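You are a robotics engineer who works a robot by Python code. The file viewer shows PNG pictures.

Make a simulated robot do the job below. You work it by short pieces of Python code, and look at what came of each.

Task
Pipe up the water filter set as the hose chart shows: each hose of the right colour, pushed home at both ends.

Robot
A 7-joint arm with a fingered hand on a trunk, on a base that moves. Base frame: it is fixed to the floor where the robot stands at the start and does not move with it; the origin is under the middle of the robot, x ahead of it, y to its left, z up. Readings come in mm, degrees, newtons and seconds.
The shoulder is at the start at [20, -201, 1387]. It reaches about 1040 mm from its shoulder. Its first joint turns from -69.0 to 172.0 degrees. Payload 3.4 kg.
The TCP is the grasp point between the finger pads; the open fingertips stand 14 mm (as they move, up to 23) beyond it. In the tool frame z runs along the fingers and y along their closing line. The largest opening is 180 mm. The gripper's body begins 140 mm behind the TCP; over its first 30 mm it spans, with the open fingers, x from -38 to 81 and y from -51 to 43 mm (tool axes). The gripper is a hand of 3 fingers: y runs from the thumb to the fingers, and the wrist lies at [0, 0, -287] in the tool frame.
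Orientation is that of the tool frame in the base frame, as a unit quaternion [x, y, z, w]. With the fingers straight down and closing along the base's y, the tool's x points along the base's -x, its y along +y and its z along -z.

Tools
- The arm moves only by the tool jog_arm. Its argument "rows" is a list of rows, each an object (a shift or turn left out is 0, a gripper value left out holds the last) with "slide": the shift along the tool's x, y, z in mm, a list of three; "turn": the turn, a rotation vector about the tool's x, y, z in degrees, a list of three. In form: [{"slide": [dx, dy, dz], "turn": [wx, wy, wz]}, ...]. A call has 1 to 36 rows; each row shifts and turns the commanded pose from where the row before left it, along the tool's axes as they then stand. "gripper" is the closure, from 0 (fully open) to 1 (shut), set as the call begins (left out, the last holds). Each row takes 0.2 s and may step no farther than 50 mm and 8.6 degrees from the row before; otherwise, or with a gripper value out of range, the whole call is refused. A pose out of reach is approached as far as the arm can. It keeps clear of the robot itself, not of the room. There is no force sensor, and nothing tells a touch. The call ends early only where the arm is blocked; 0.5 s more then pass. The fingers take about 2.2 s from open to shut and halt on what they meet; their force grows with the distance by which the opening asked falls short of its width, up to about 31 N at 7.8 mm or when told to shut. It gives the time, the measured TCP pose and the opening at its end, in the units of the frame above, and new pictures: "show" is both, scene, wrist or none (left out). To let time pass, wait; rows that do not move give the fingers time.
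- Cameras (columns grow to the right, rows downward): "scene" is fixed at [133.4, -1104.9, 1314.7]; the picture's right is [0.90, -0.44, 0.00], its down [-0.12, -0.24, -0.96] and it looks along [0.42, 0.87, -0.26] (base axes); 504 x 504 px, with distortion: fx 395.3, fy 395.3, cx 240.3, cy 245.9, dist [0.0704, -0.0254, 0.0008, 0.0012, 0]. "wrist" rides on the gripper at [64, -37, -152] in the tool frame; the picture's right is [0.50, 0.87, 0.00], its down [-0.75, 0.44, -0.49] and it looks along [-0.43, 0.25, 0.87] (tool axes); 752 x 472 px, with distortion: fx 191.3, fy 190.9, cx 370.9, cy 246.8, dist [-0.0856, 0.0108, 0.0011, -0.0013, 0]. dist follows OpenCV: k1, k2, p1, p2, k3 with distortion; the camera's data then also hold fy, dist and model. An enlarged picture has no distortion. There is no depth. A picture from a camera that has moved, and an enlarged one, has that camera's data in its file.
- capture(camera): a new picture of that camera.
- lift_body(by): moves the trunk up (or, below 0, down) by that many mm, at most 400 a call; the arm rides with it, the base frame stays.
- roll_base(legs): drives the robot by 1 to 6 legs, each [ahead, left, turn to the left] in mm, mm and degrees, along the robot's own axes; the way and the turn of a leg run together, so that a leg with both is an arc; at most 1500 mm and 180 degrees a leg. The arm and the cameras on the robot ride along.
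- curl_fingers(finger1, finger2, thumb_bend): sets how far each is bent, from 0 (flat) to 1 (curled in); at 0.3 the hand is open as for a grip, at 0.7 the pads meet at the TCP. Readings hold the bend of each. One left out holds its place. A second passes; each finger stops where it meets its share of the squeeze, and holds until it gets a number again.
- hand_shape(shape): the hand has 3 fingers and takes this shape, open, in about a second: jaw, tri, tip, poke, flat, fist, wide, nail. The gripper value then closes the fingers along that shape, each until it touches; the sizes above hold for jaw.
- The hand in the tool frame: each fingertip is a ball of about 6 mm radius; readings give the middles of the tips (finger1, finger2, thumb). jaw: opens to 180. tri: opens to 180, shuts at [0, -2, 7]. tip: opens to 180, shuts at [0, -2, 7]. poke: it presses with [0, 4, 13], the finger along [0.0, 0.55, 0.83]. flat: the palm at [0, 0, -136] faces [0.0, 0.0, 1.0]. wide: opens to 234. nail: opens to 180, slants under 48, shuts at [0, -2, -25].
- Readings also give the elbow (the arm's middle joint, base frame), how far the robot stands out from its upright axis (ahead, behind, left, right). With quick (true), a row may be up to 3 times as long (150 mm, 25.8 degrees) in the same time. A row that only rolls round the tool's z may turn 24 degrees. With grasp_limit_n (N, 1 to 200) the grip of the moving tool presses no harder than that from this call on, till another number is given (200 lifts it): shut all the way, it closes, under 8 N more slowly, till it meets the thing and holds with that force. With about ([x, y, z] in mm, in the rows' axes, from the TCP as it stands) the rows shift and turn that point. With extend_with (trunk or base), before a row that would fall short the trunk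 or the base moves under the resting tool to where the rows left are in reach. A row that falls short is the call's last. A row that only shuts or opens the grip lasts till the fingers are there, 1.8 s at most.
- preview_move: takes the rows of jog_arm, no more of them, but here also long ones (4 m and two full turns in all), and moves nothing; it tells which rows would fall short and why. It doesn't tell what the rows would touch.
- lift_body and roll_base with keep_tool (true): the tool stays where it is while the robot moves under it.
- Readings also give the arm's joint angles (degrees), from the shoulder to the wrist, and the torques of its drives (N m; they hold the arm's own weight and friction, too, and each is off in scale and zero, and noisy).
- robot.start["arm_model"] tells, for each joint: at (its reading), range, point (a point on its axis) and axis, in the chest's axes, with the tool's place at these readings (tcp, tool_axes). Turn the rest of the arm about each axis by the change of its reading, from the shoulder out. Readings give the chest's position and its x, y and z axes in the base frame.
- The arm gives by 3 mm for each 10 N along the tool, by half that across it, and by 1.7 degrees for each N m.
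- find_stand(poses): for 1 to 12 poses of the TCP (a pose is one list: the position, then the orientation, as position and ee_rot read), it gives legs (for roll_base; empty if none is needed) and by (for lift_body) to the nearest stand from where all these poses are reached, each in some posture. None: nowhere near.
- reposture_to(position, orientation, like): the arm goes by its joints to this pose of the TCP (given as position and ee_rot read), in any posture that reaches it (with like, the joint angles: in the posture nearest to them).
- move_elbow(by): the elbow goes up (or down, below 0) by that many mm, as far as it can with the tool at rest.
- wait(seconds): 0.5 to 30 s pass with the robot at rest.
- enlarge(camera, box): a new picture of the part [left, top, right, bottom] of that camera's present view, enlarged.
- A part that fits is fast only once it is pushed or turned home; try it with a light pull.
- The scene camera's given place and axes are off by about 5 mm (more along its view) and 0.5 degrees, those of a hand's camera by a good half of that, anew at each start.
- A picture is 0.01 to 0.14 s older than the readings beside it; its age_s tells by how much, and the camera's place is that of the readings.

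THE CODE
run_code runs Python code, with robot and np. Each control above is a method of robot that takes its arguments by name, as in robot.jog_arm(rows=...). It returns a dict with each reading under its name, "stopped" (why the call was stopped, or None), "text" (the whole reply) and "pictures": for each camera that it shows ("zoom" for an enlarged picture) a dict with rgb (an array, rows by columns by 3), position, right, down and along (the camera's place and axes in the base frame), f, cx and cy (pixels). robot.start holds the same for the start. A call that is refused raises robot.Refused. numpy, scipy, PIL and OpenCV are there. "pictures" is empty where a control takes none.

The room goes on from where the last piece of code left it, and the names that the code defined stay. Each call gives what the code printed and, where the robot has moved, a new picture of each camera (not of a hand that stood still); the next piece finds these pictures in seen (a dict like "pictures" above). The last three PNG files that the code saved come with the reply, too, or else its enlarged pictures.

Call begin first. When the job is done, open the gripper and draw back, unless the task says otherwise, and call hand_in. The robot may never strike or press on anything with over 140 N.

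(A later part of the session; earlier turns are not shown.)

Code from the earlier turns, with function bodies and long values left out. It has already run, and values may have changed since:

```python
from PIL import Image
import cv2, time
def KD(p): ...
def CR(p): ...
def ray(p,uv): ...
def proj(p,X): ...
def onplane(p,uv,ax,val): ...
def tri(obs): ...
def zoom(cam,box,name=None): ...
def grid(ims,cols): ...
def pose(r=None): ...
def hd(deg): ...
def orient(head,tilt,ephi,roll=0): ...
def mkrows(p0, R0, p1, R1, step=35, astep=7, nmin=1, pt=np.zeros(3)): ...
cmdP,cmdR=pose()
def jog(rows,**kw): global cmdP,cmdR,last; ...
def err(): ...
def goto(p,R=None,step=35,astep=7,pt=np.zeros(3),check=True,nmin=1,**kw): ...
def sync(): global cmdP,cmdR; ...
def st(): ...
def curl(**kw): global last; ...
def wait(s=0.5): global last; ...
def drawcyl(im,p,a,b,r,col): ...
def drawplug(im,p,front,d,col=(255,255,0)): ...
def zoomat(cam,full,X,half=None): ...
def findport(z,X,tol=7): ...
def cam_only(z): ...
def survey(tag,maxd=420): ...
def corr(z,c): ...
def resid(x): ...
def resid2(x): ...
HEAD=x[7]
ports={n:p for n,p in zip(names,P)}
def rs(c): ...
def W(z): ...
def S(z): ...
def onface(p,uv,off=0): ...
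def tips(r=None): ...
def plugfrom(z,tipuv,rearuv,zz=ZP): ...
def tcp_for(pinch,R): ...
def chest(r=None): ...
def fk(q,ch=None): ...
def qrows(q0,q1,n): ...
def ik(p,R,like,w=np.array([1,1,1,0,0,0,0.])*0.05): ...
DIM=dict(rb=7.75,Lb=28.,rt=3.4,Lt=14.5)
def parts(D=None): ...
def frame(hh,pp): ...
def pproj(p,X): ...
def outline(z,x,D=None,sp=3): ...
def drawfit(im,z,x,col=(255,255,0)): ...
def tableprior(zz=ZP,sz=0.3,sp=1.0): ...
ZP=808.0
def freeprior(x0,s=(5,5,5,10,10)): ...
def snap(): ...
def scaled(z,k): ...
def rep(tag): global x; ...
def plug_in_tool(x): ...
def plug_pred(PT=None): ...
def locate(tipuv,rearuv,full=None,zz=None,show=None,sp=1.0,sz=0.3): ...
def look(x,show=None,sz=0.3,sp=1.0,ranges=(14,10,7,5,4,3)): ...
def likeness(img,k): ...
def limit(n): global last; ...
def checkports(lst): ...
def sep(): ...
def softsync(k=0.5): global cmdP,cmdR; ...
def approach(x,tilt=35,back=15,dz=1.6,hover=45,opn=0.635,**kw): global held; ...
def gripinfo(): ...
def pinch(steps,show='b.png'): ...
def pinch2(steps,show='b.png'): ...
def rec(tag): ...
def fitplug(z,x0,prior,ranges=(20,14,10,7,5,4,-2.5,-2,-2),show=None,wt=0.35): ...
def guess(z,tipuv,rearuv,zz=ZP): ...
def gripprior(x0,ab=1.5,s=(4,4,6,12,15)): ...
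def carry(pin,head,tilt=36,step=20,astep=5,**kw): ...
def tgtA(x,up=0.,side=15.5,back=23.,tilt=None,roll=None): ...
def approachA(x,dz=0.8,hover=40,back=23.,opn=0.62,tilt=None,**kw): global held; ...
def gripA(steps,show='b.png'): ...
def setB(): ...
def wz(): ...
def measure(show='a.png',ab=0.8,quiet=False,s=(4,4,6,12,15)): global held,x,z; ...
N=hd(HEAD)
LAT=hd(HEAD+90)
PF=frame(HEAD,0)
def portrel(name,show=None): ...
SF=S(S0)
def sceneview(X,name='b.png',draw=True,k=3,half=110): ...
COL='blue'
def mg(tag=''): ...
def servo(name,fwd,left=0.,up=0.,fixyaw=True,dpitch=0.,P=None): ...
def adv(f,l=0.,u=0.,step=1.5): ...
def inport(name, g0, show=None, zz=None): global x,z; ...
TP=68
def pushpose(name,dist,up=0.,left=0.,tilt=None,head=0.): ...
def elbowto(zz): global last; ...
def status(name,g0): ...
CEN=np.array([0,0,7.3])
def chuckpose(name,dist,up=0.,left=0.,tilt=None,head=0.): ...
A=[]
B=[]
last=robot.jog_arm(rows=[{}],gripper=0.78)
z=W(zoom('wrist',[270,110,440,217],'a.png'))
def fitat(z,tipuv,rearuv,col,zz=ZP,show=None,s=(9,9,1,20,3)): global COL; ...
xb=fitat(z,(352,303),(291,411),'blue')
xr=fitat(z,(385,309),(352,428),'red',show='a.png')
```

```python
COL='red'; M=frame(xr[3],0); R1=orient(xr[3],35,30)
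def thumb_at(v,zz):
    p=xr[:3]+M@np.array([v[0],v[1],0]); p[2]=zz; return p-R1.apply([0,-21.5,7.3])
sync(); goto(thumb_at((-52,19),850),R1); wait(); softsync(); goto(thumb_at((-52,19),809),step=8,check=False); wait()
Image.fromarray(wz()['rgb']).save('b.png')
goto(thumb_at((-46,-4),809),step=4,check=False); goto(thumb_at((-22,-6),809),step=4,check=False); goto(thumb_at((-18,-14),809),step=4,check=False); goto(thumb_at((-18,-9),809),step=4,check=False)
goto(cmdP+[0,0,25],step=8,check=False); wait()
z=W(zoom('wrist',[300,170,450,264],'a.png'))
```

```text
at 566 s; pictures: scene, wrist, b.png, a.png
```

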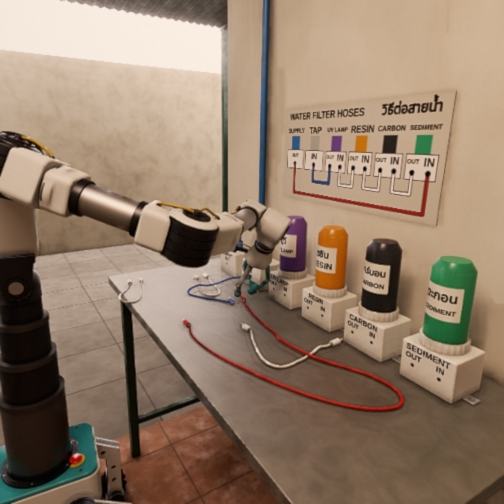

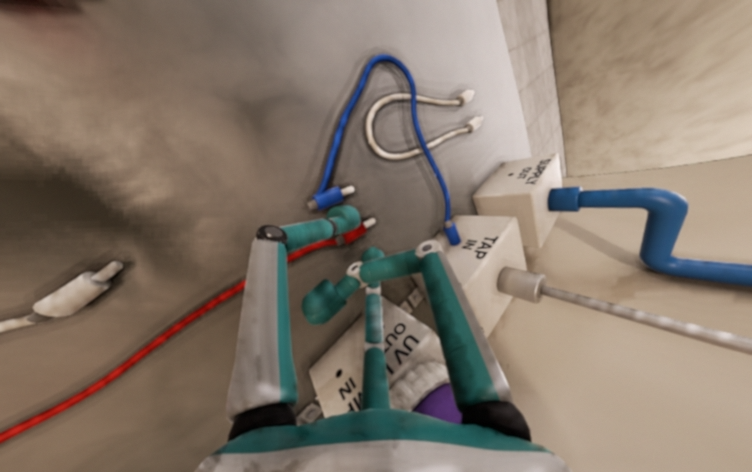

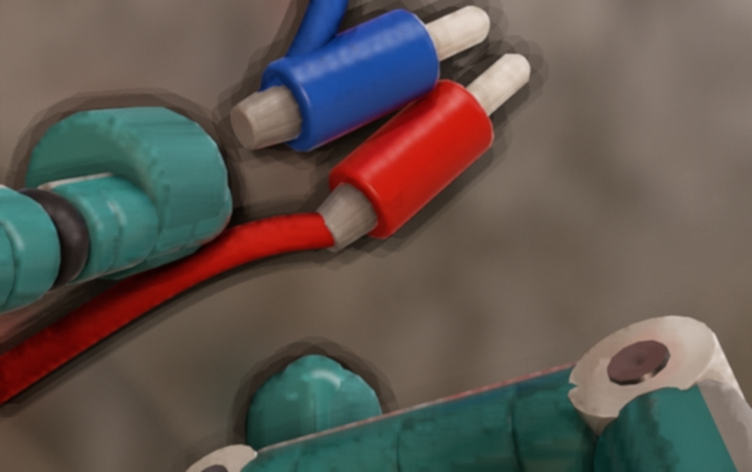

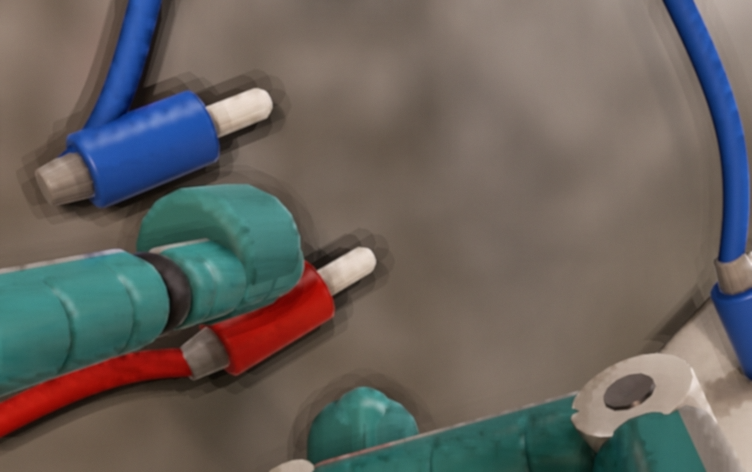

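```python
xr=fitat(z,(374,255),(221,350),'red')
def look(x,show=None,sz=0.3,sp=1.0,ranges=(20,14,10,7,5,4,-2.5,-2)):
    full=W(robot.capture(camera='wrist')['pictures']['wrist']); z=W(zoomat('wrist',full,x[:3]))
    pr=lambda y:np.array([(y[2]-x[2])/sz,(y[4]-x[4])/sp]); best=None
    for dl,dh in [(0,0),(3,0),(-3,0),(0,12),(0,-12)]:
        x0=x.copy(); x0[:3]+=dl*hd(x[3]+90)+12*(hd(x[3]+dh)-hd(x[3])); x0[3]+=dh
        xx,info=fitplug(z,x0,pr,ranges=ranges); sc=info['n']/(1+info['med'])
        if best is None or sc>best[0]: best=(sc,xx,info)
        if info['n']>0.6*info.get('of',999) and info['med']<0.5: break
    xx,info=fitplug(z,best[1],pr,ranges=(-2,),show=show); print('look',xx,info)
    if info['n']<0.4*info.get('of',999): raise RuntimeError('bad fit')
    return xx
def base(a,l):
    global last
    last=robot.roll_base(legs=[[a,l,0]]); sync(); print(last['robot x, y, heading'],last['stopped']); st()
goto([600,-60,930],orient(85,35,30)); base(0,-200)
xr[2]=808;xr[4]=0.5
x=approach(xr,hover=40,tilt=35,back=15.5,dz=0.3); limit(6)
pinch2([(0.668,0.668,0),(0.68,0.677,0),(0.69,0.68,0),(None,None,6)])
```

```text
red [666.68 -11.   808.21  84.95   0.4 ] {'n': 91, 'of': 134, 'med': 0.1}
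[41.7, -170.2, 0.1] None
t 569.5 pos [600.0, -260.2, 929.8] err [0. 0. 0.] [0. 0. 0.] q [69.4, 53.6, -72.3, 112.9, 94.8, -64.1, 28.4] elb [307.4, -662.1, 1167.2]
look [666.53 -12.11 807.94  84.96   0.55] {'n': 175, 'of': 175, 'med': 0.35}
look [666.01 -11.35 807.85  85.17   0.6 ] {'n': 184, 'of': 184, 'med': 0.47}
look [663.76 -11.02 807.82  84.82   0.5 ] {'n': 163, 'of': 183, 'med': 0.17}
tips in plug frame [[-15.3, -19.1, -0.3], [-16.3, 12.2, -0.0]]
t 579.0 pos [665.8, -24.5, 819.1] err [0.9  0.05 0.51] [ 0.28 -0.03  0.32] q [65.5, 19.0, -79.9, 84.7, 80.1, -55.8, 33.6] elb [409.5, -468.2, 1091.1]
0.668 0.668 [[-12.3, 7.9, 7.9], [-0.5, -15.5, 6.4]] [808.67 809.02] [25.03, -1.1, 9.87, 3.56]
plug [664.73 -11.75 809.06  84.39   0.38] {'n': 135, 'of': 188, 'med': 0.2} tool [ 4.87  0.42 15.45] tilt 35.4 az 31.4
  back 14.4 above -0.1 side -2.3 sep 26.2
0.68 0.677 [[-12.4, 6.4, 8.1], [-0.2, -13.6, 7.2]] [808.02 809.08] [25.08, -1.04, 9.96, 3.6]
plug [664.83 -10.56 808.76  85.73   1.36] {'n': 122, 'of': 187, 'med': 0.27} tool [ 5.49  0.8  16.33] tilt 34.4 az 29.7
  back 15.1 above 0.1 side -2.0 sep 23.4
0.69 0.68 [[-10.3, 8.2, 8.5], [-0.1, -12.8, 7.8]] [809.19 808.78] [24.27, -1.62, 9.22, 3.14]
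plug [665.02  -9.69 808.74  87.27   0.45] {'n': 126, 'of': 187, 'med': 0.31} tool [ 6.19  0.88 16.7 ] tilt 35.3 az 27.8
  back 14.4 above 0.3 side -2.5 sep 23.4
None None [[-11.1, 6.9, 9.2], [-0.1, -12.8, 7.8]] [813.01 814.  ] [25.55, -1.71, 10.16, 3.71]
plug [664.34  -9.23 813.7   86.69   0.76] {'n': 125, 'of': 187, 'med': 0.28} tool [ 6.23  2.1  17.45] tilt 34.9 az 28.4
  back 15.6 above -0.0 side -1.2 sep 22.6
at 584 s; pictures: scene, wrist, a.png, b.png
```

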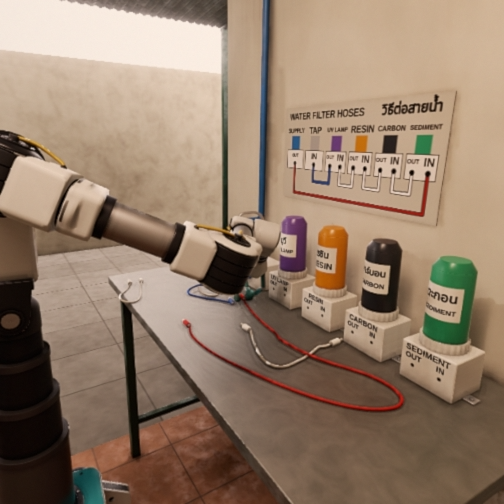

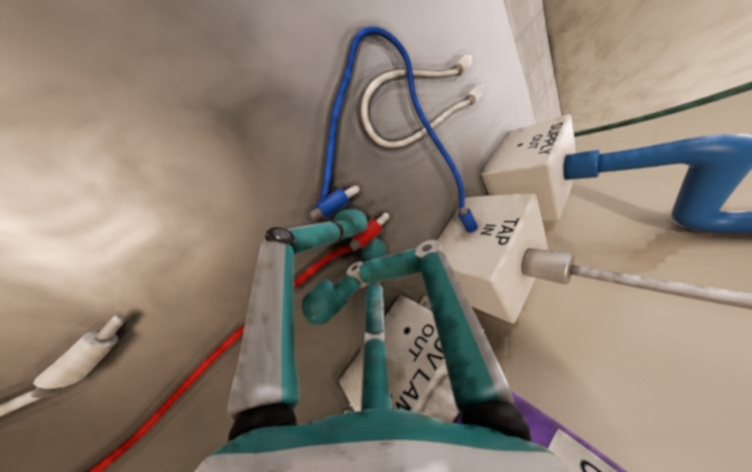

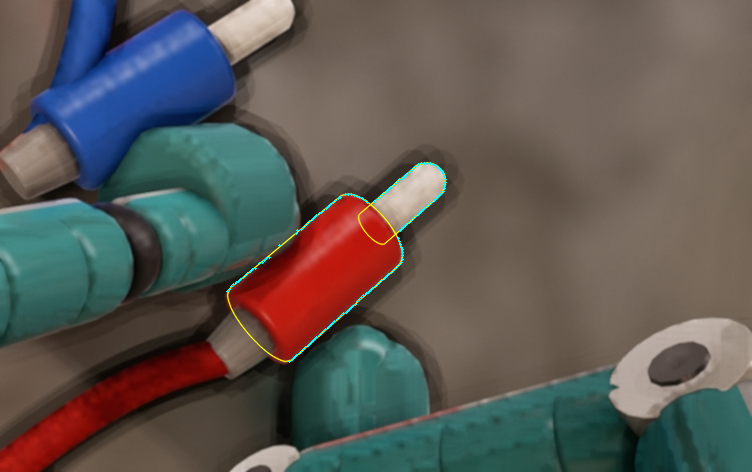

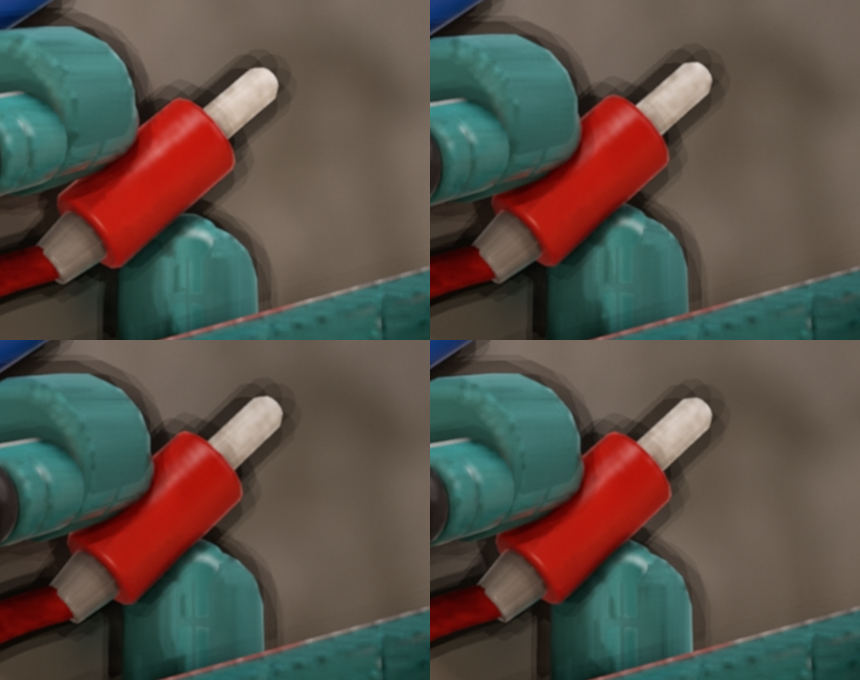

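```python
carry([695,-45,830],45,35,step=10,astep=4); mg()
carry([712,-110,835],10,35,step=10,astep=4); mg()
carry([722,-200,838],5,35,step=10,astep=4); mg(); st()
```

```text
t 587.2 plug [704.55 -31.98 829.91  46.24   1.  ] {'n': 131, 'of': 187, 'med': 0.33} tool [ 6.12  0.32 17.44] tilt 34.3 az 28.4
  back 14.8 above 0.7 side -2.7 sep 22.6
 t 589.5 plug [ 728.64 -104.72  833.92   11.63   -1.61] {'n': 140, 'of': 183, 'med': 0.28} tool [ 5.66  1.12 18.51] tilt 36.8 az 28.4
  back 15.5 above 0.9 side -1.8 sep 22.6
 t 591.9 plug [ 738.71 -197.1   834.75    4.43   -1.81] {'n': 133, 'of': 184, 'med': 0.3} tool [ 5.4  -0.2  18.86] tilt 37.0 az 30.8
  back 14.9 above 1.7 side -3.3 sep 22.6
t 591.9 pos [724.4, -201.3, 847.5] err [ 0.06 -1.49 -1.05] [ 0.32 -0.21  0.02] q [54.2, 26.6, -74.6, 102.4, 24.7, -79.2, 127.4] elb [357.8, -516.9, 1046.8]
at 592 s; pictures: scene, wrist, a.png
```

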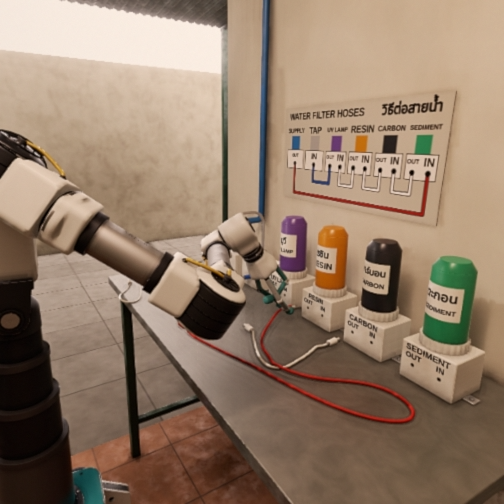

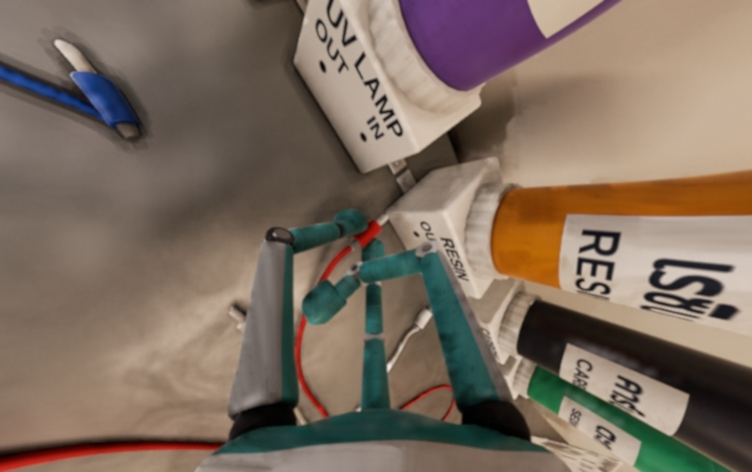

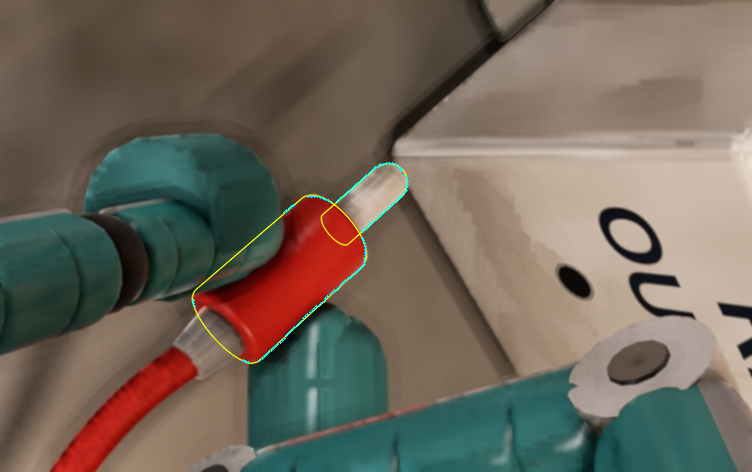

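```python
def along(s,dist,zz): 
    p=ports['uvo']+LAT*((s-ports['uvo'][1])/LAT[1])-dist*N; p[2]=zz; return p
carry(along(-320,52,840),5,35,step=10); mg()
s_a=robot.capture(camera='scene')['pictures']['scene']['rgb']
carry(along(-440,50,840),0,35,step=10); mg()
Image.fromarray(s_a).save('b.png')
```

```text
t 595.4 plug [ 747.1  -323.01  838.13   -0.48   -0.64] {'n': 134, 'of': 184, 'med': 0.24} tool [ 3.67  1.19 18.8 ] tilt 35.7 az 36.8
  back 14.8 above 2.0 side -2.9 sep 23.7
 t 598.6 plug [ 760.31 -445.35  838.54   -5.34    4.27] {'n': 134, 'of': 186, 'med': 0.34} tool [ 3.73  2.55 16.77] tilt 30.5 az 36.3
  back 14.3 above 1.2 side -1.7 sep 23.7
at 599 s; pictures: scene, wrist, a.png, b.png
```

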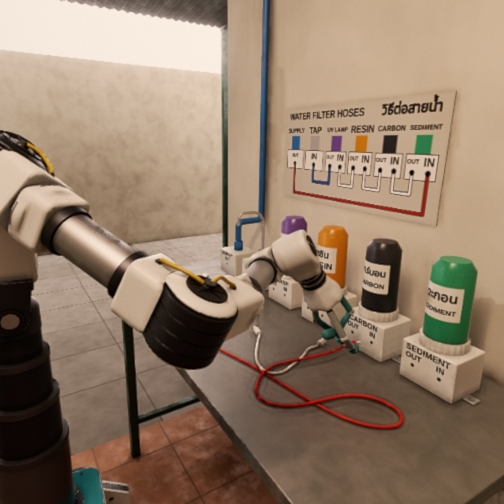

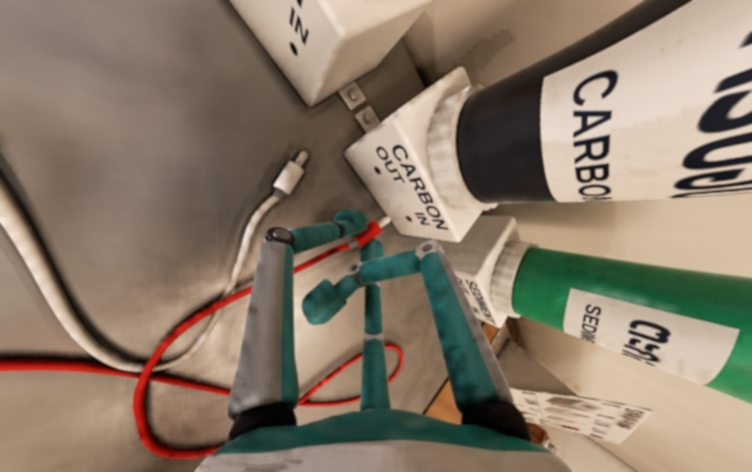

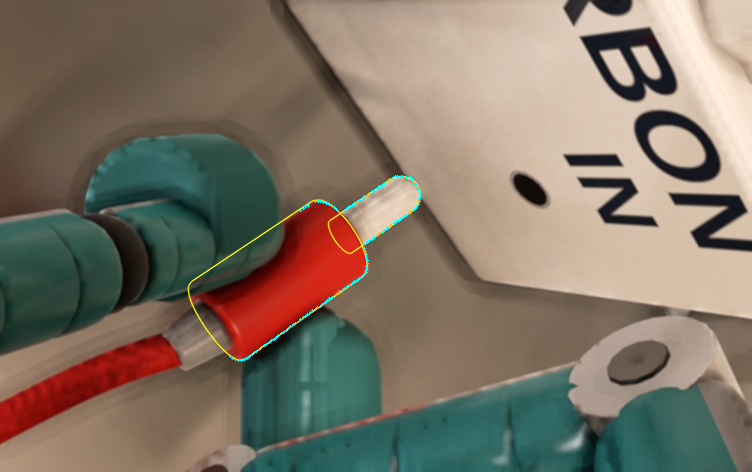

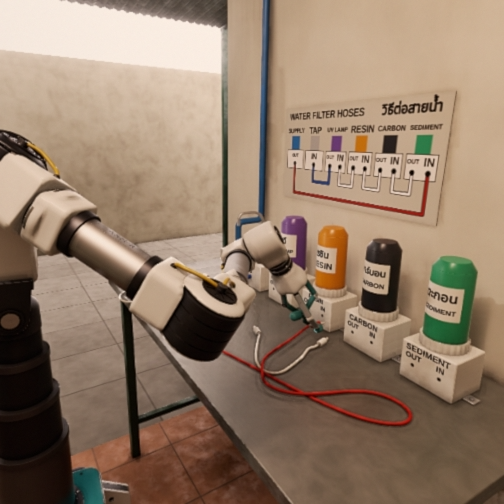

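```python
carry(along(-560,50,840),0,35,step=10); mg()
pt=ports['sei']; carry(pt-42*N+[0,0,0],HEAD+4,35,step=8,astep=3); wait(); mg(); st(); portrel('sei');
```

```text
t 601.6 plug [ 773.15 -564.61  838.56   -5.37    7.37] {'n': 137, 'of': 188, 'med': 0.41} tool [ 4.78  2.99 16.8 ] tilt 27.4 az 36.1
  back 15.2 above 1.5 side -2.0 sep 23.7
 t 604.7 few edges
few edges
few edges
few edges
Traceback (most recent call last):
  File "code93", line 3, in <module>
    pt=ports['sei']; carry(pt-42*N+[0,0,0],HEAD+4,35,step=8,astep=3); wait(); mg(); st(); portrel('sei');
                                                                              ~~^^
  File "code72", line 3, in mg
    print(tag,'t',last['t'],end=' '); measure(); gripinfo()
                                      ~~~~~~~^^
  File "code67", line 12, in measure
    if info['n']<40 or sep()<18: raise RuntimeError('plug not in grip? %s sep %s'%(info,sep()))
                                 ^^^^^^^^^^^^^^^^^^^^^^^^^^^^^^^^^^^^^^^^^^^^^^^^^^^^^^^^^^^^^^
RuntimeError: plug not in grip? {'n': 8, 'med': 9} sep 11.1
at 605 s; pictures: scene, wrist, a.png
```

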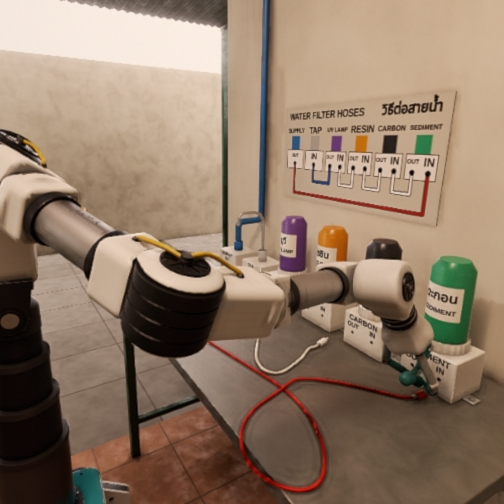

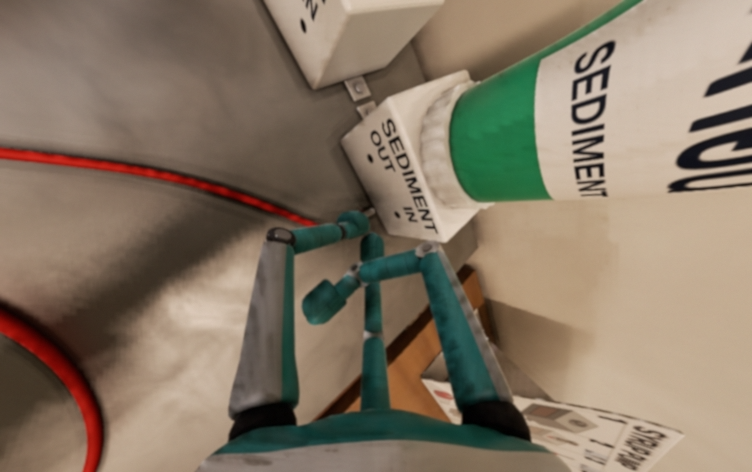

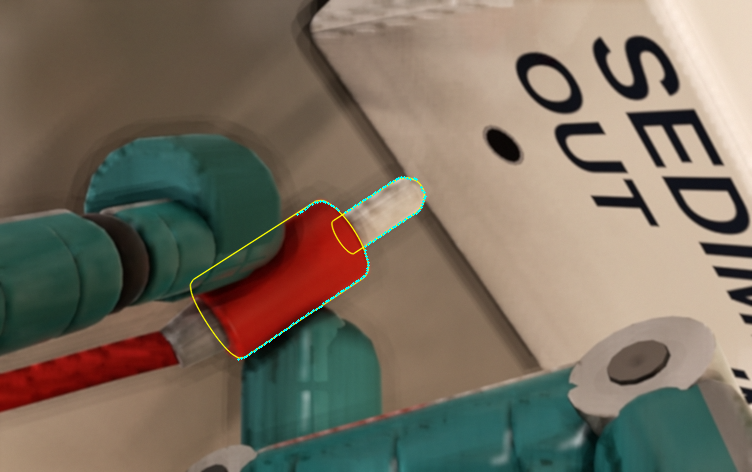

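```python
limit(200); goto(cmdP+PF@np.array([-25,-25,20]),check=False,step=10); curl(finger2=0.635,thumb_bend=0.635); wait(); st()
z=W(zoom('wrist',[290,150,450,250],'a.png'))
print([onplane(SF,u,2,803).round(0) for u in [(420,397),(300,380),(245,420),(260,470),(300,490),(325,460),(310,415),(275,385)]])
```

```text
t 608.6 pos [750.7, -660.1, 870.6] err [ 0.99  0.06 -0.49] [0.45 0.02 0.11] q [54.2, 66.4, -62.7, 89.2, 67.6, -47.9, 74.5] elb [220.9, -713.3, 1157.8]
[array([ 777., -620.,  803.]), array([ 587., -472.,  803.]), array([ 422., -533.,  803.]), array([ 393., -645.,  803.]), array([ 430., -702.,  803.]), array([ 500., -672.,  803.]), array([ 541., -573.,  803.]), array([ 528., -464.,  803.])]
at 609 s; pictures: scene, wrist, a.png
```

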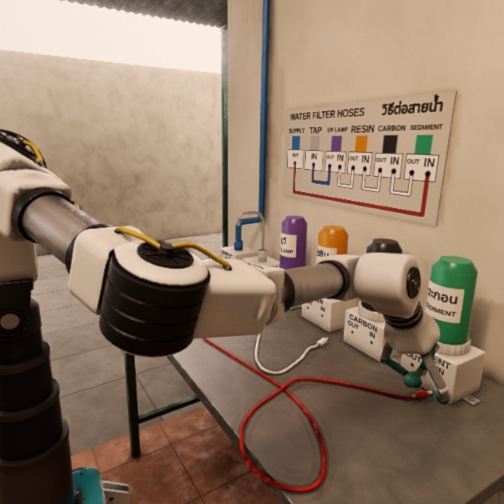

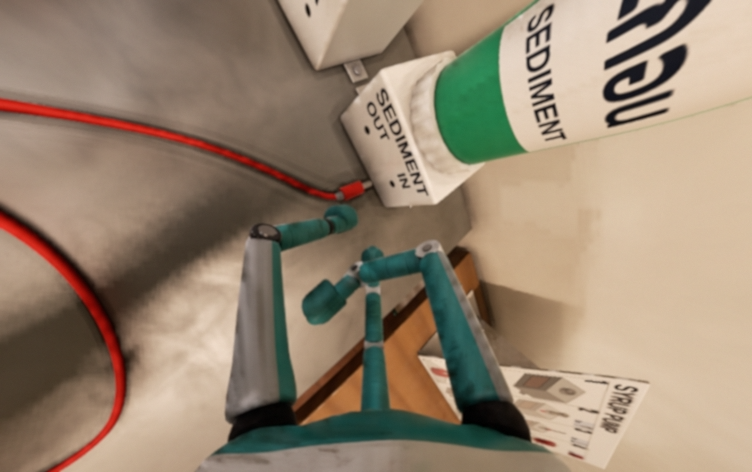

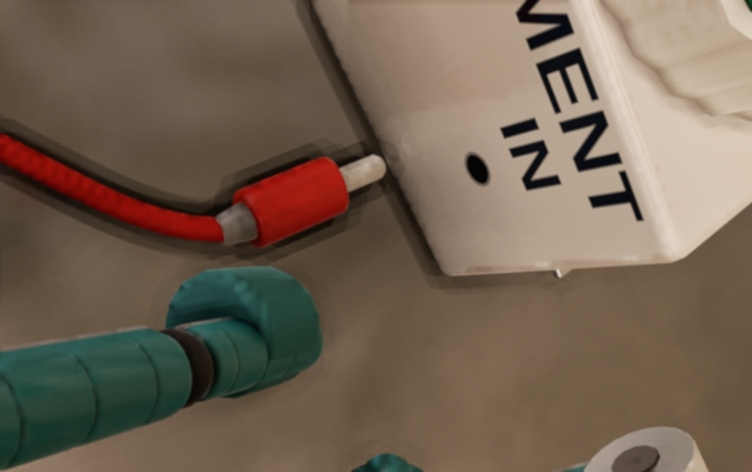

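```python
def pinchB(x,tilt=35,back=15.5,dz=0.3,hover=35,**kw):
    x=approach(x,hover=hover,tilt=tilt,back=back,dz=dz,**kw); limit(6)
    curl(finger2=0.668,thumb_bend=0.668); curl(finger2=0.68,thumb_bend=0.677); wait(0.5); measure(None,quiet=True)
    curl(finger2=0.69,thumb_bend=0.68); wait(0.5); measure(None,quiet=True); goto(cmdP+[0,0,6],check=False,step=3); mg('lifted')
x=fitat(z,(384,163),(247,219),'red'); x[2]=808;x[4]=0.5
pinchB(x)
def hover_port(name,dist=41,tilt=35):
    pt=ports[name]; carry(pt-dist*N+[0,0,-1],HEAD,tilt,step=6,astep=3); wait(); mg('hover')
    servo(name,-5); mg(); 
hover_port('sei'); portrel('sei'); sceneview(ports['sei']);
```

```text
red [ 790.7  -621.4   808.17   -3.39   -0.57] {'n': 113, 'of': 113, 'med': 0.2}
look [ 791.37 -621.59  808.08   -3.23    0.42] {'n': 177, 'of': 177, 'med': 0.24}
look [ 792.23 -620.77  808.24   -3.11    0.56] {'n': 178, 'of': 181, 'med': 0.39}
look [ 790.14 -620.61  808.34   -2.92    0.57] {'n': 185, 'of': 185, 'med': 0.27}
tips in plug frame [[-14.9, -15.3, 0.6], [-14.6, 16.1, 0.6]]
t 615.8 pos [778.7, -620.2, 819.4] err [-0.31 -0.14  0.42] [-0.11  0.04  0.28] q [51.5, 57.5, -65.5, 86.4, 47.3, -48.8, 99.7] elb [254.2, -678.9, 1115.2]
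lifted t 620.7 plug [ 792.81 -618.71  812.92   -2.91    0.85] {'n': 145, 'of': 187, 'med': 0.23} tool [ 4.67 -0.01 16.23] tilt 34.6 az 30.1
  back 13.6 above 0.6 side -3.0 sep 23.4
hover t 622.7 plug [ 785.88 -632.3   838.59    3.47    4.41] {'n': 141, 'of': 188, 'med': 0.38} tool [ 3.24  2.88 16.32] tilt 30.7 az 32.4
  back 13.6 above 1.4 side -0.5 sep 24.1
port seen [ 0.   -1.59 -1.07] tip rel (fwd,left,up) [-9.9   0.55  0.37] yaw -1.9 pitch 4.4
 t 625.2 plug [ 791.77 -631.81  838.67    4.1     4.16] {'n': 136, 'of': 188, 'med': 0.4} tool [ 4.62  1.27 17.05] tilt 30.7 az 34.0
  back 13.8 above 2.0 side -3.4 sep 23.1
port seen [ 0.   -0.03  0.52] tip rel (fwd,left,up) [-3.98 -0.9  -1.2 ] yaw -1.3 pitch 4.2
at 625 s; pictures: scene, wrist, a.png, b.png
```

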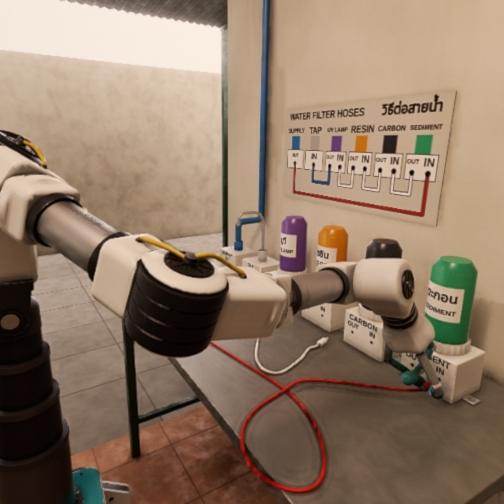

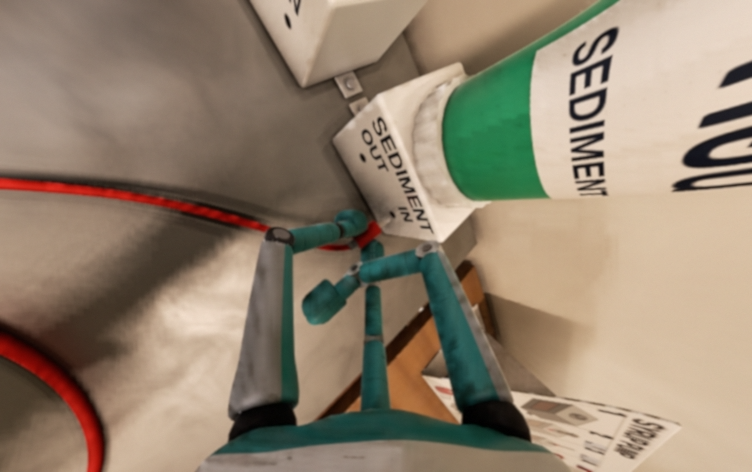

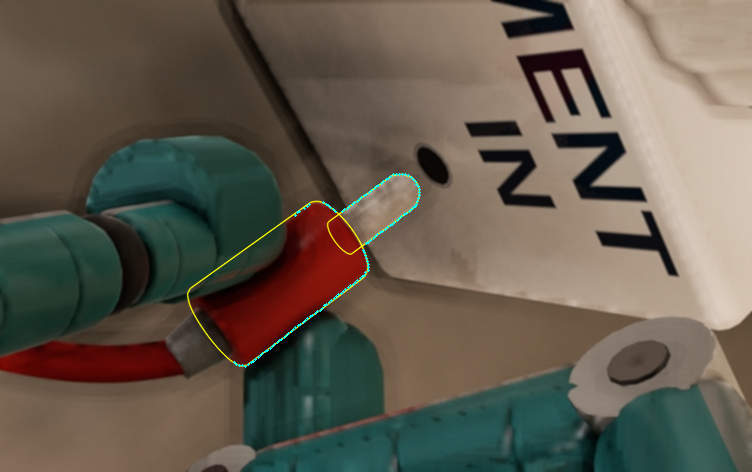

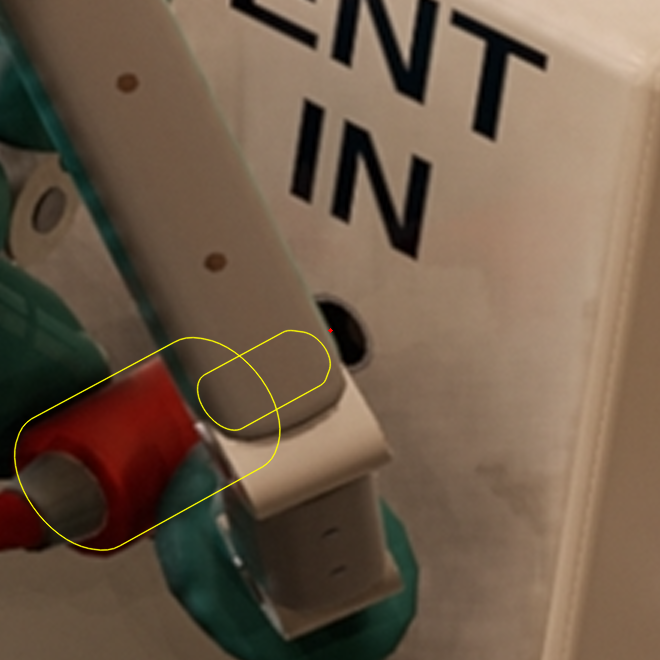

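```python
def portrel(name,show=None):
    c=findport(z,ports[name],6)
    P=ports[name] if c is None else onplane(z,c,2,ports[name][2])
    tip=x[:3]+DIM['Lt']*frame(x[3],x[4])[:,0]
    print('port seen',None if c is None else ((P-ports[name])@PF).round(2),'tip rel (fwd,left,up)',((tip-P)@PF).round(2),'yaw %.1f pitch %.1f'%(x[3]-HEAD,x[4]))
    return P,tip
def status(name,g0):
    g,info=inport(name,g0); T=((tips()-ports[name])@PF).round(1)
    print('gap %.1f'%g,info['n'],info['med'],'tips',T[1:].tolist() if last['bend'][0]>0.9 else T.tolist(),'err',(err()[0]@PF).round(1),'tq',last['joint torques'][:4])
    A.append(z['rgb'][46:426,160:590]); B.append(cv2.resize(sceneview(ports[name],None,False,half=72),(430,430))); return g
def sheets(cols=2):
    Image.fromarray(grid(A,cols)).save('a.png');Image.fromarray(grid(B,cols)).save('b.png')
def start_in(name):
    global A,B
    A=[];B=[]
    pit=x[4]; servo(name,-1.0,up=0.2); rise=30*np.sin(np.radians(pit))
    g=status(name,17)
    adv(3.0,0,0.2*rise); g=status(name,14)
    adv(2.5,0,0.4*rise); g=status(name,11.5)
    adv(2.5,0,0.3*rise); g=status(name,10)
    sheets(); return g
g=start_in('sei')
```

```text
port seen [ 0.31 -0.24  0.  ] tip rel (fwd,left,up) [-4.29 -0.68 -0.69] yaw -1.3 pitch 4.2
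gap 16.9 81 0.4 tips [[-30.0, -14.0, -0.4], [-30.3, 9.1, 0.3]] err [0.8 0.5 0.4] tq [19.48, 10.07, 10.43, 2.21]
gap 14.4 84 0.31 tips [[-26.8, -15.1, -0.3], [-27.1, 8.0, 0.4]] err [ 1.  -0.7  0.1] tq [19.83, 9.94, 10.41, 2.28]
gap 13.9 83 0.33 tips [[-24.6, -13.7, 0.6], [-25.9, 10.4, 0.1]] err [0.6 0.9 0.1] tq [20.75, 9.58, 10.74, 2.31]
gap 11.0 78 0.19 tips [[-24.9, -13.1, -0.2], [-24.9, 9.9, 0.3]] err [-0.9  0.4 -0.4] tq [21.51, 8.91, 11.18, 2.17]
at 631 s; pictures: scene, wrist, a.png, b.png
```

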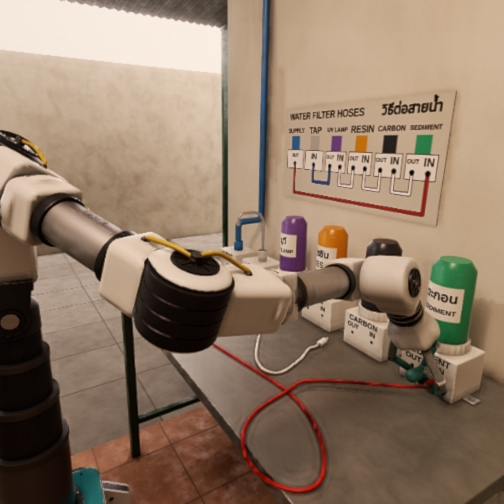

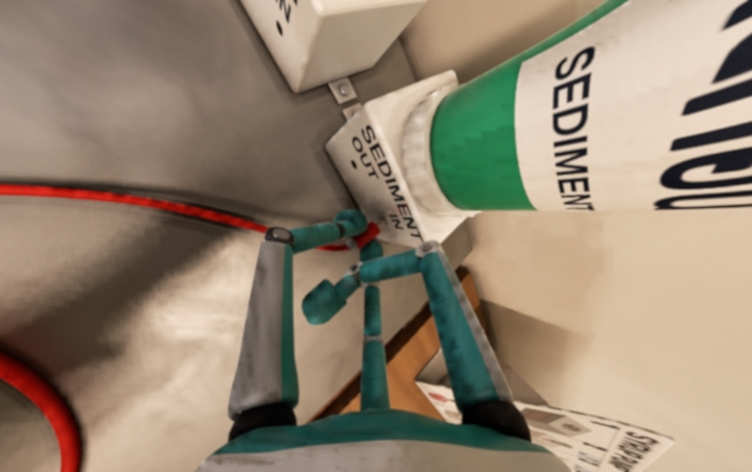

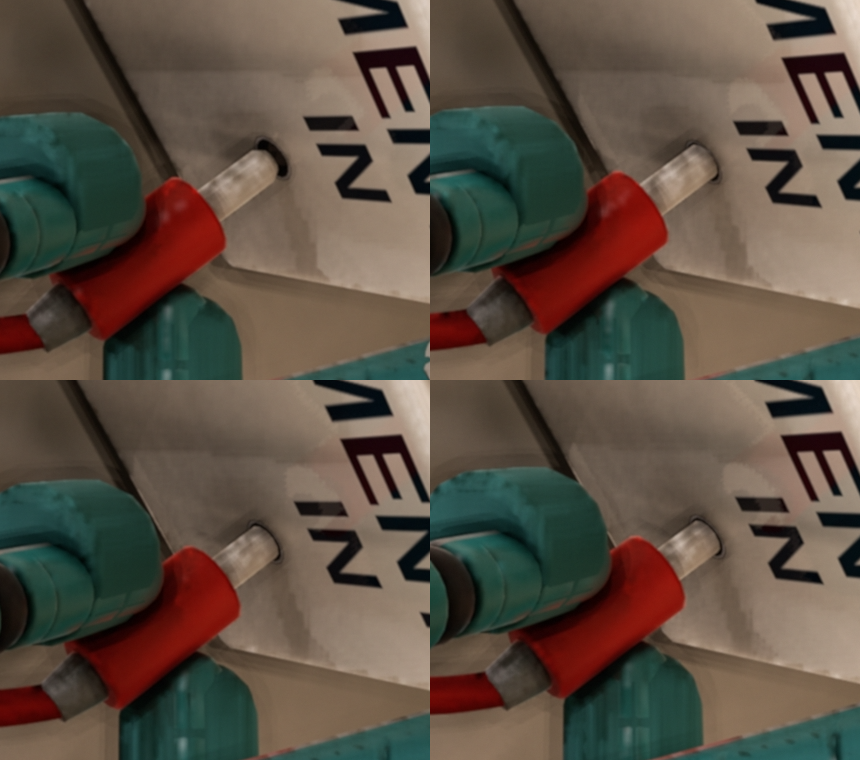

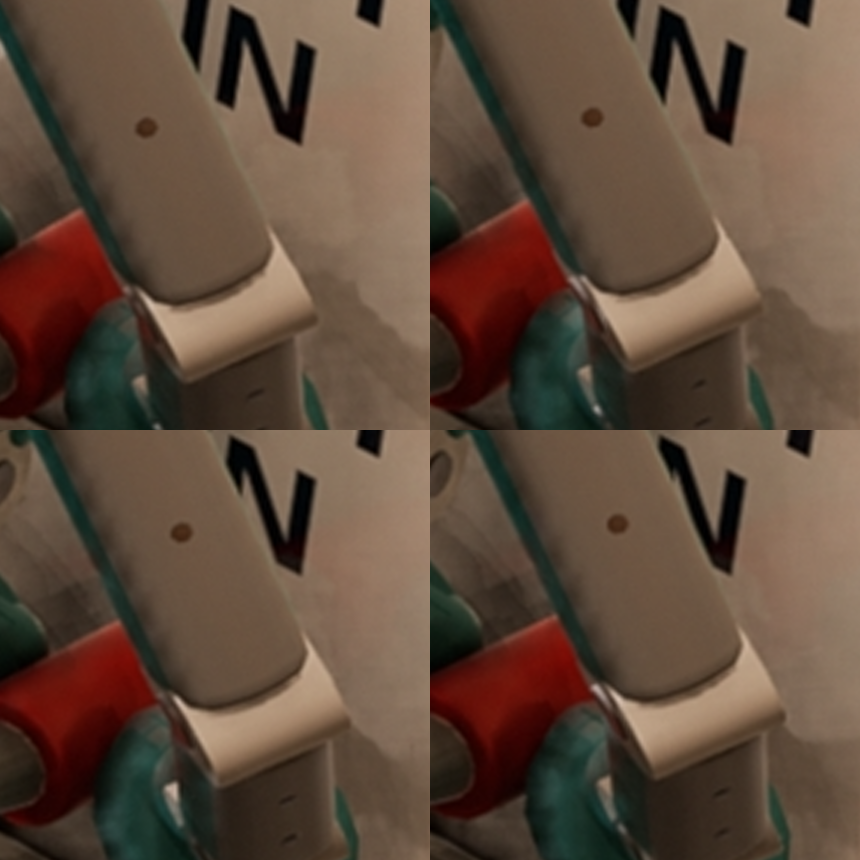

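```python
def seat(name,n=2,g=11):
    global A,B
    A=[];B=[]
    for i in range(n): adv(2.5); g=status(name,g-1)
    curl(finger2=0.645,thumb_bend=0.645); wait(1.0); g=status(name,g); wait(1.0); g=status(name,g); sheets(); return g
g=seat('sei')
```

```text
gap 10.3 76 0.17 tips [[-22.9, -12.5, -0.3], [-21.9, 9.9, 0.7]] err [-0.4  0.4  0. ] tq [22.37, 8.28, 11.53, 2.01]
gap 10.0 78 0.15 tips [[-21.5, -13.4, -0.2], [-20.4, 9.2, 1.0]] err [-1.3 -0.3  0.3] tq [22.49, 8.27, 11.62, 2.28]
gap 10.5 83 0.59 tips [[-20.9, -19.0, 1.4], [-22.7, 15.7, 0.4]] err [-0.2  0.3  0.1] tq [20.4, 9.52, 10.26, 2.24]
gap 10.5 80 0.63 tips [[-20.8, -18.9, 1.4], [-22.6, 15.8, 0.4]] err [-0.1  0.4  0.1] tq [20.31, 9.41, 10.22, 2.3]
at 636 s; pictures: scene, wrist, a.png, b.png
```

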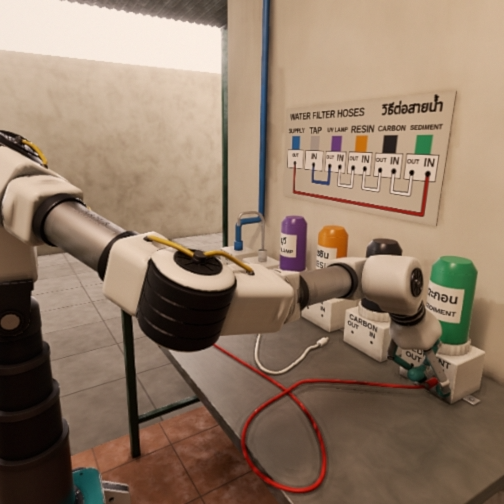

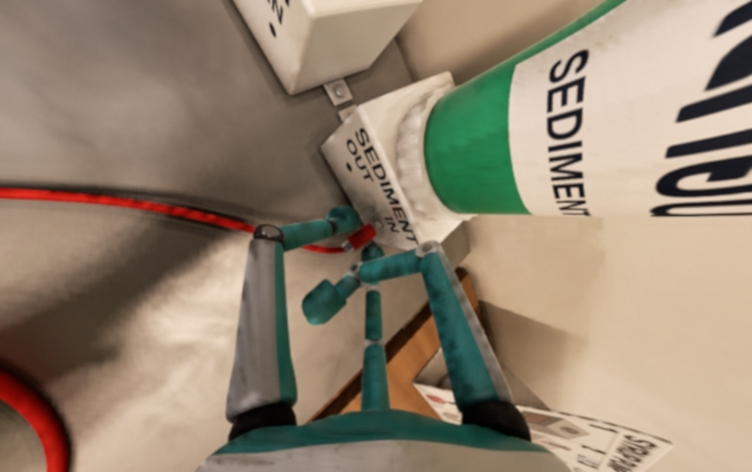

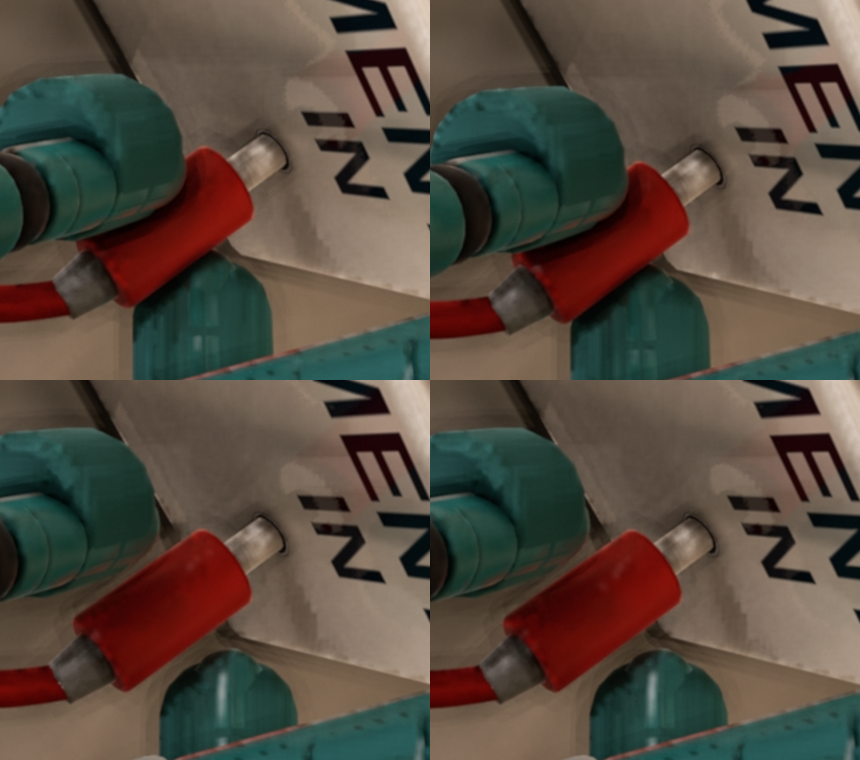

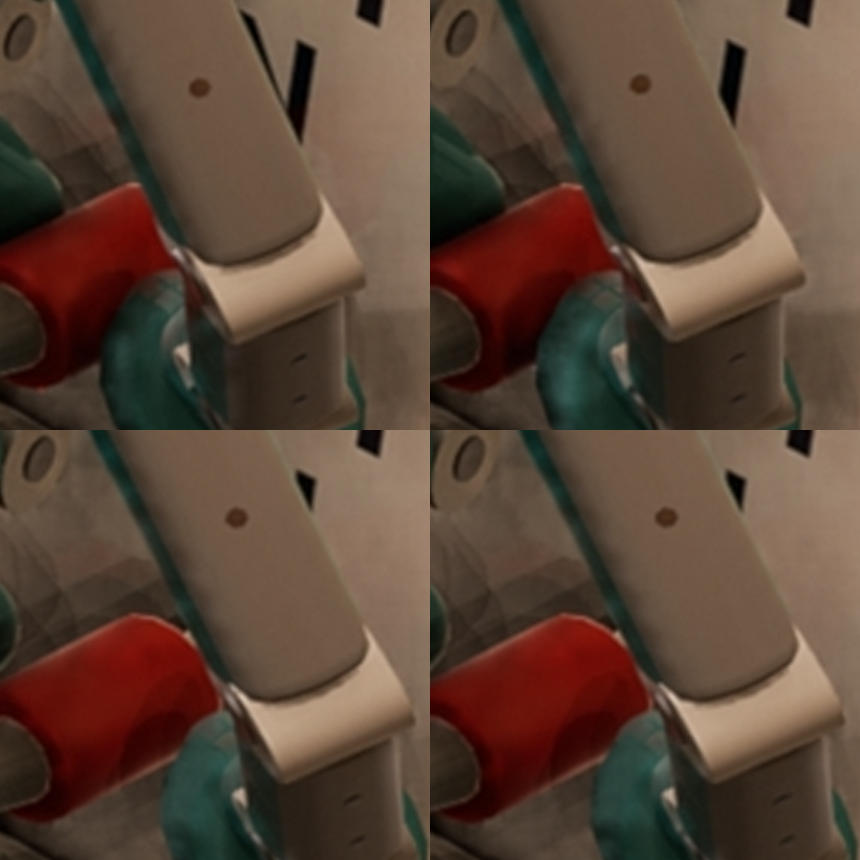

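```python
def armclear():
    pts=fk(last['joint angles'])[2][3:]; print('arm pts z',pts[:,2].round(0),'x',pts[:,0].round(0),'q',last['joint angles'])
def to_chuck(name,g,ez=1090,tilt=68):
    global A,B,last,TP
    TP=tilt; A=[];B=[]
    goto(cmdP+PF@np.array([-5,0,16]),step=6,check=False); goto(cmdP+PF@np.array([-28,0,35]),step=15)
    limit(200); curl(finger2=0.45,thumb_bend=0.45); curl(finger1=0.6); wait(1.5)
    last=robot.jog_arm(rows=[{}],gripper=0.79)
    sync(); goto(*chuckpose(name,g+28,50)); 
    if last['elbow'][2]<ez: elbowto(ez)
    armclear(); softsync(); goto(*chuckpose(name,g+20,18),step=10); wait(); softsync()
    goto(*chuckpose(name,g+18.5,-1.0),step=5,check=False); wait(); softsync(); armclear()
    g=status(name,g); v=(x[:3]-18.5*frame(x[3],x[4])[:,0]-ports[name])@PF; print('plug at grip',v.round(1),'centre',((cmdP+cmdR.apply(CEN)-ports[name])@PF).round(1))
    Image.fromarray(z['rgb']).save('a.png'); Image.fromarray(B[-1]).save('b.png'); return g
g=to_chuck('sei',10.3)
```

```text
arm pts z [1089. 1034. 1003.  982.] x [156. 260. 500. 551.] q [21.2, 64.6, -43.7, 85.1, -27.2, -8.0, 156.5]
arm pts z [1041.  984.  954.  933.] x [163. 265. 511. 561.] q [18.4, 56.0, -37.9, 76.9, -29.8, -3.7, 151.0]
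gap 10.8 100 0.64 tips [[-20.2, -1.1, 23.3], [-34.5, -23.4, -11.6], [-34.4, 21.0, -12.4]] err [-0.3 -0.4  0.4] tq [13.98, 17.48, 8.98, 3.81]
plug at grip [-29.3   0.2  -1. ] centre [-29.1  -0.4  -0.6]
at 651 s; pictures: scene, wrist, a.png, b.png
```

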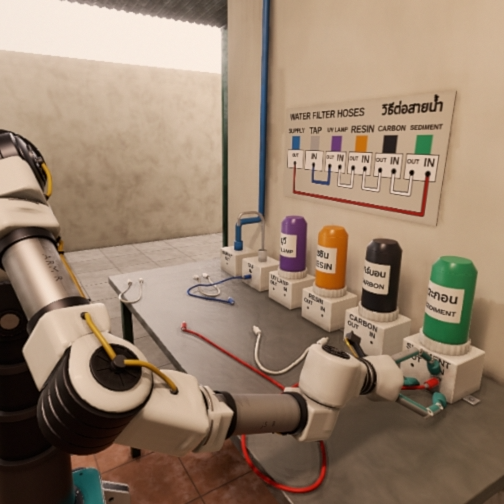

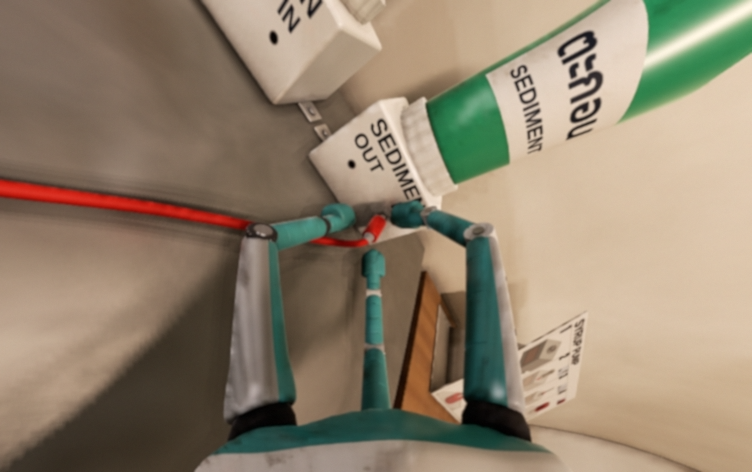

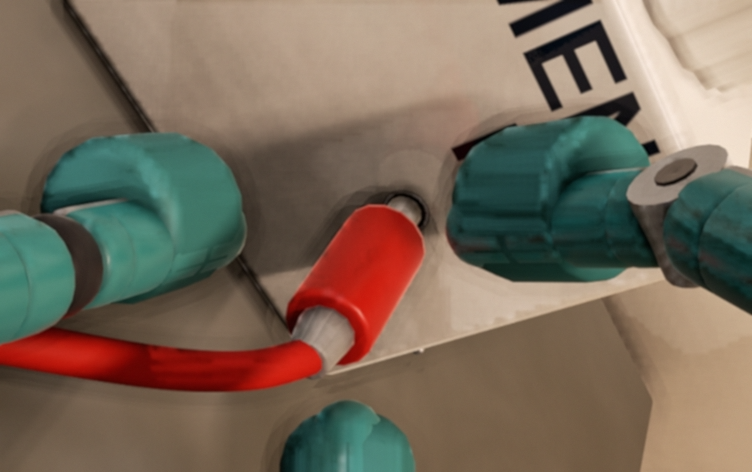

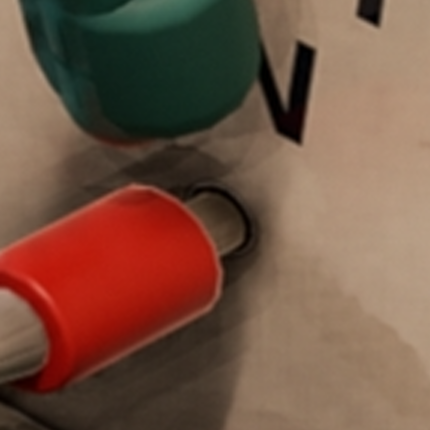

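```python
def push_home(name,g):
    global A,B,last
    A=[];B=[]
    last=robot.jog_arm(rows=[{}],gripper=1.0,grasp_limit_n=14); wait(1.0); g=status(name,g)
    last=robot.jog_arm(rows=[{}],gripper=1.0,grasp_limit_n=25); wait(0.5)
    p0=pose()[0]; tot=0; g0=g; A=A[:1];B=B[:1]
    while True:
        stp=4 if tot<8 else 2.5
        adv(stp); tot+=stp; e=err()[0]@N; moved=(pose()[0]-p0)@N
        print('  pushed %.1f moved %.1f err %.1f'%(tot,moved,e),last['joint torques'][:4])
        if e<-9.5 or (moved>g0+0.5 and e<-6.5) or tot>g0+13: break
    g=status(name,0.5); sheets(); return g
def pull_release(name):
    global A,B,last
    A=[];B=[]
    e=err()[0]@N; adv(e-2.8,step=2.5); g1=status(name,0)
    adv(2.3); last=robot.jog_arm(rows=[{}],gripper=0.79); wait(); adv(-4,0,0,step=4); g2=status(name,0)
    adv(-5,0,22,step=6); adv(-20,0,30,step=12); sheets(); return g1,g2
g=push_home('sei',10.5)
```

```text
gap 9.6 56 0.29 tips [[-25.1, -1.6, 10.7], [-31.6, -11.4, -5.0], [-32.2, 9.4, -5.7]] err [-0.1 -0.6  0.7] tq [13.04, 16.16, 8.31, 3.92]
  pushed 4.0 moved 2.1 err -1.0 [13.3, 15.01, 7.84, 3.71]
  pushed 8.0 moved 3.4 err -3.7 [14.41, 14.64, 7.92, 3.77]
  pushed 10.5 moved 6.6 err -3.1 [15.79, 14.33, 8.13, 4.16]
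  pushed 13.0 moved 6.2 err -5.9 [16.73, 13.67, 8.25, 4.37]
  pushed 15.5 moved 10.4 err -4.3 [15.14, 12.79, 7.5, 3.8]
  pushed 18.0 moved 10.4 err -6.7 [16.86, 12.68, 7.65, 4.25]
gap -2.0 43 0.34 tips [[-15.9, -1.8, 10.1], [-20.0, -11.5, -5.3], [-20.9, 7.4, -4.3]] err [-6.7 -0.9  0.9] tq [16.86, 12.68, 7.65, 4.25]
at 663 s; pictures: scene, wrist, a.png, b.png
```

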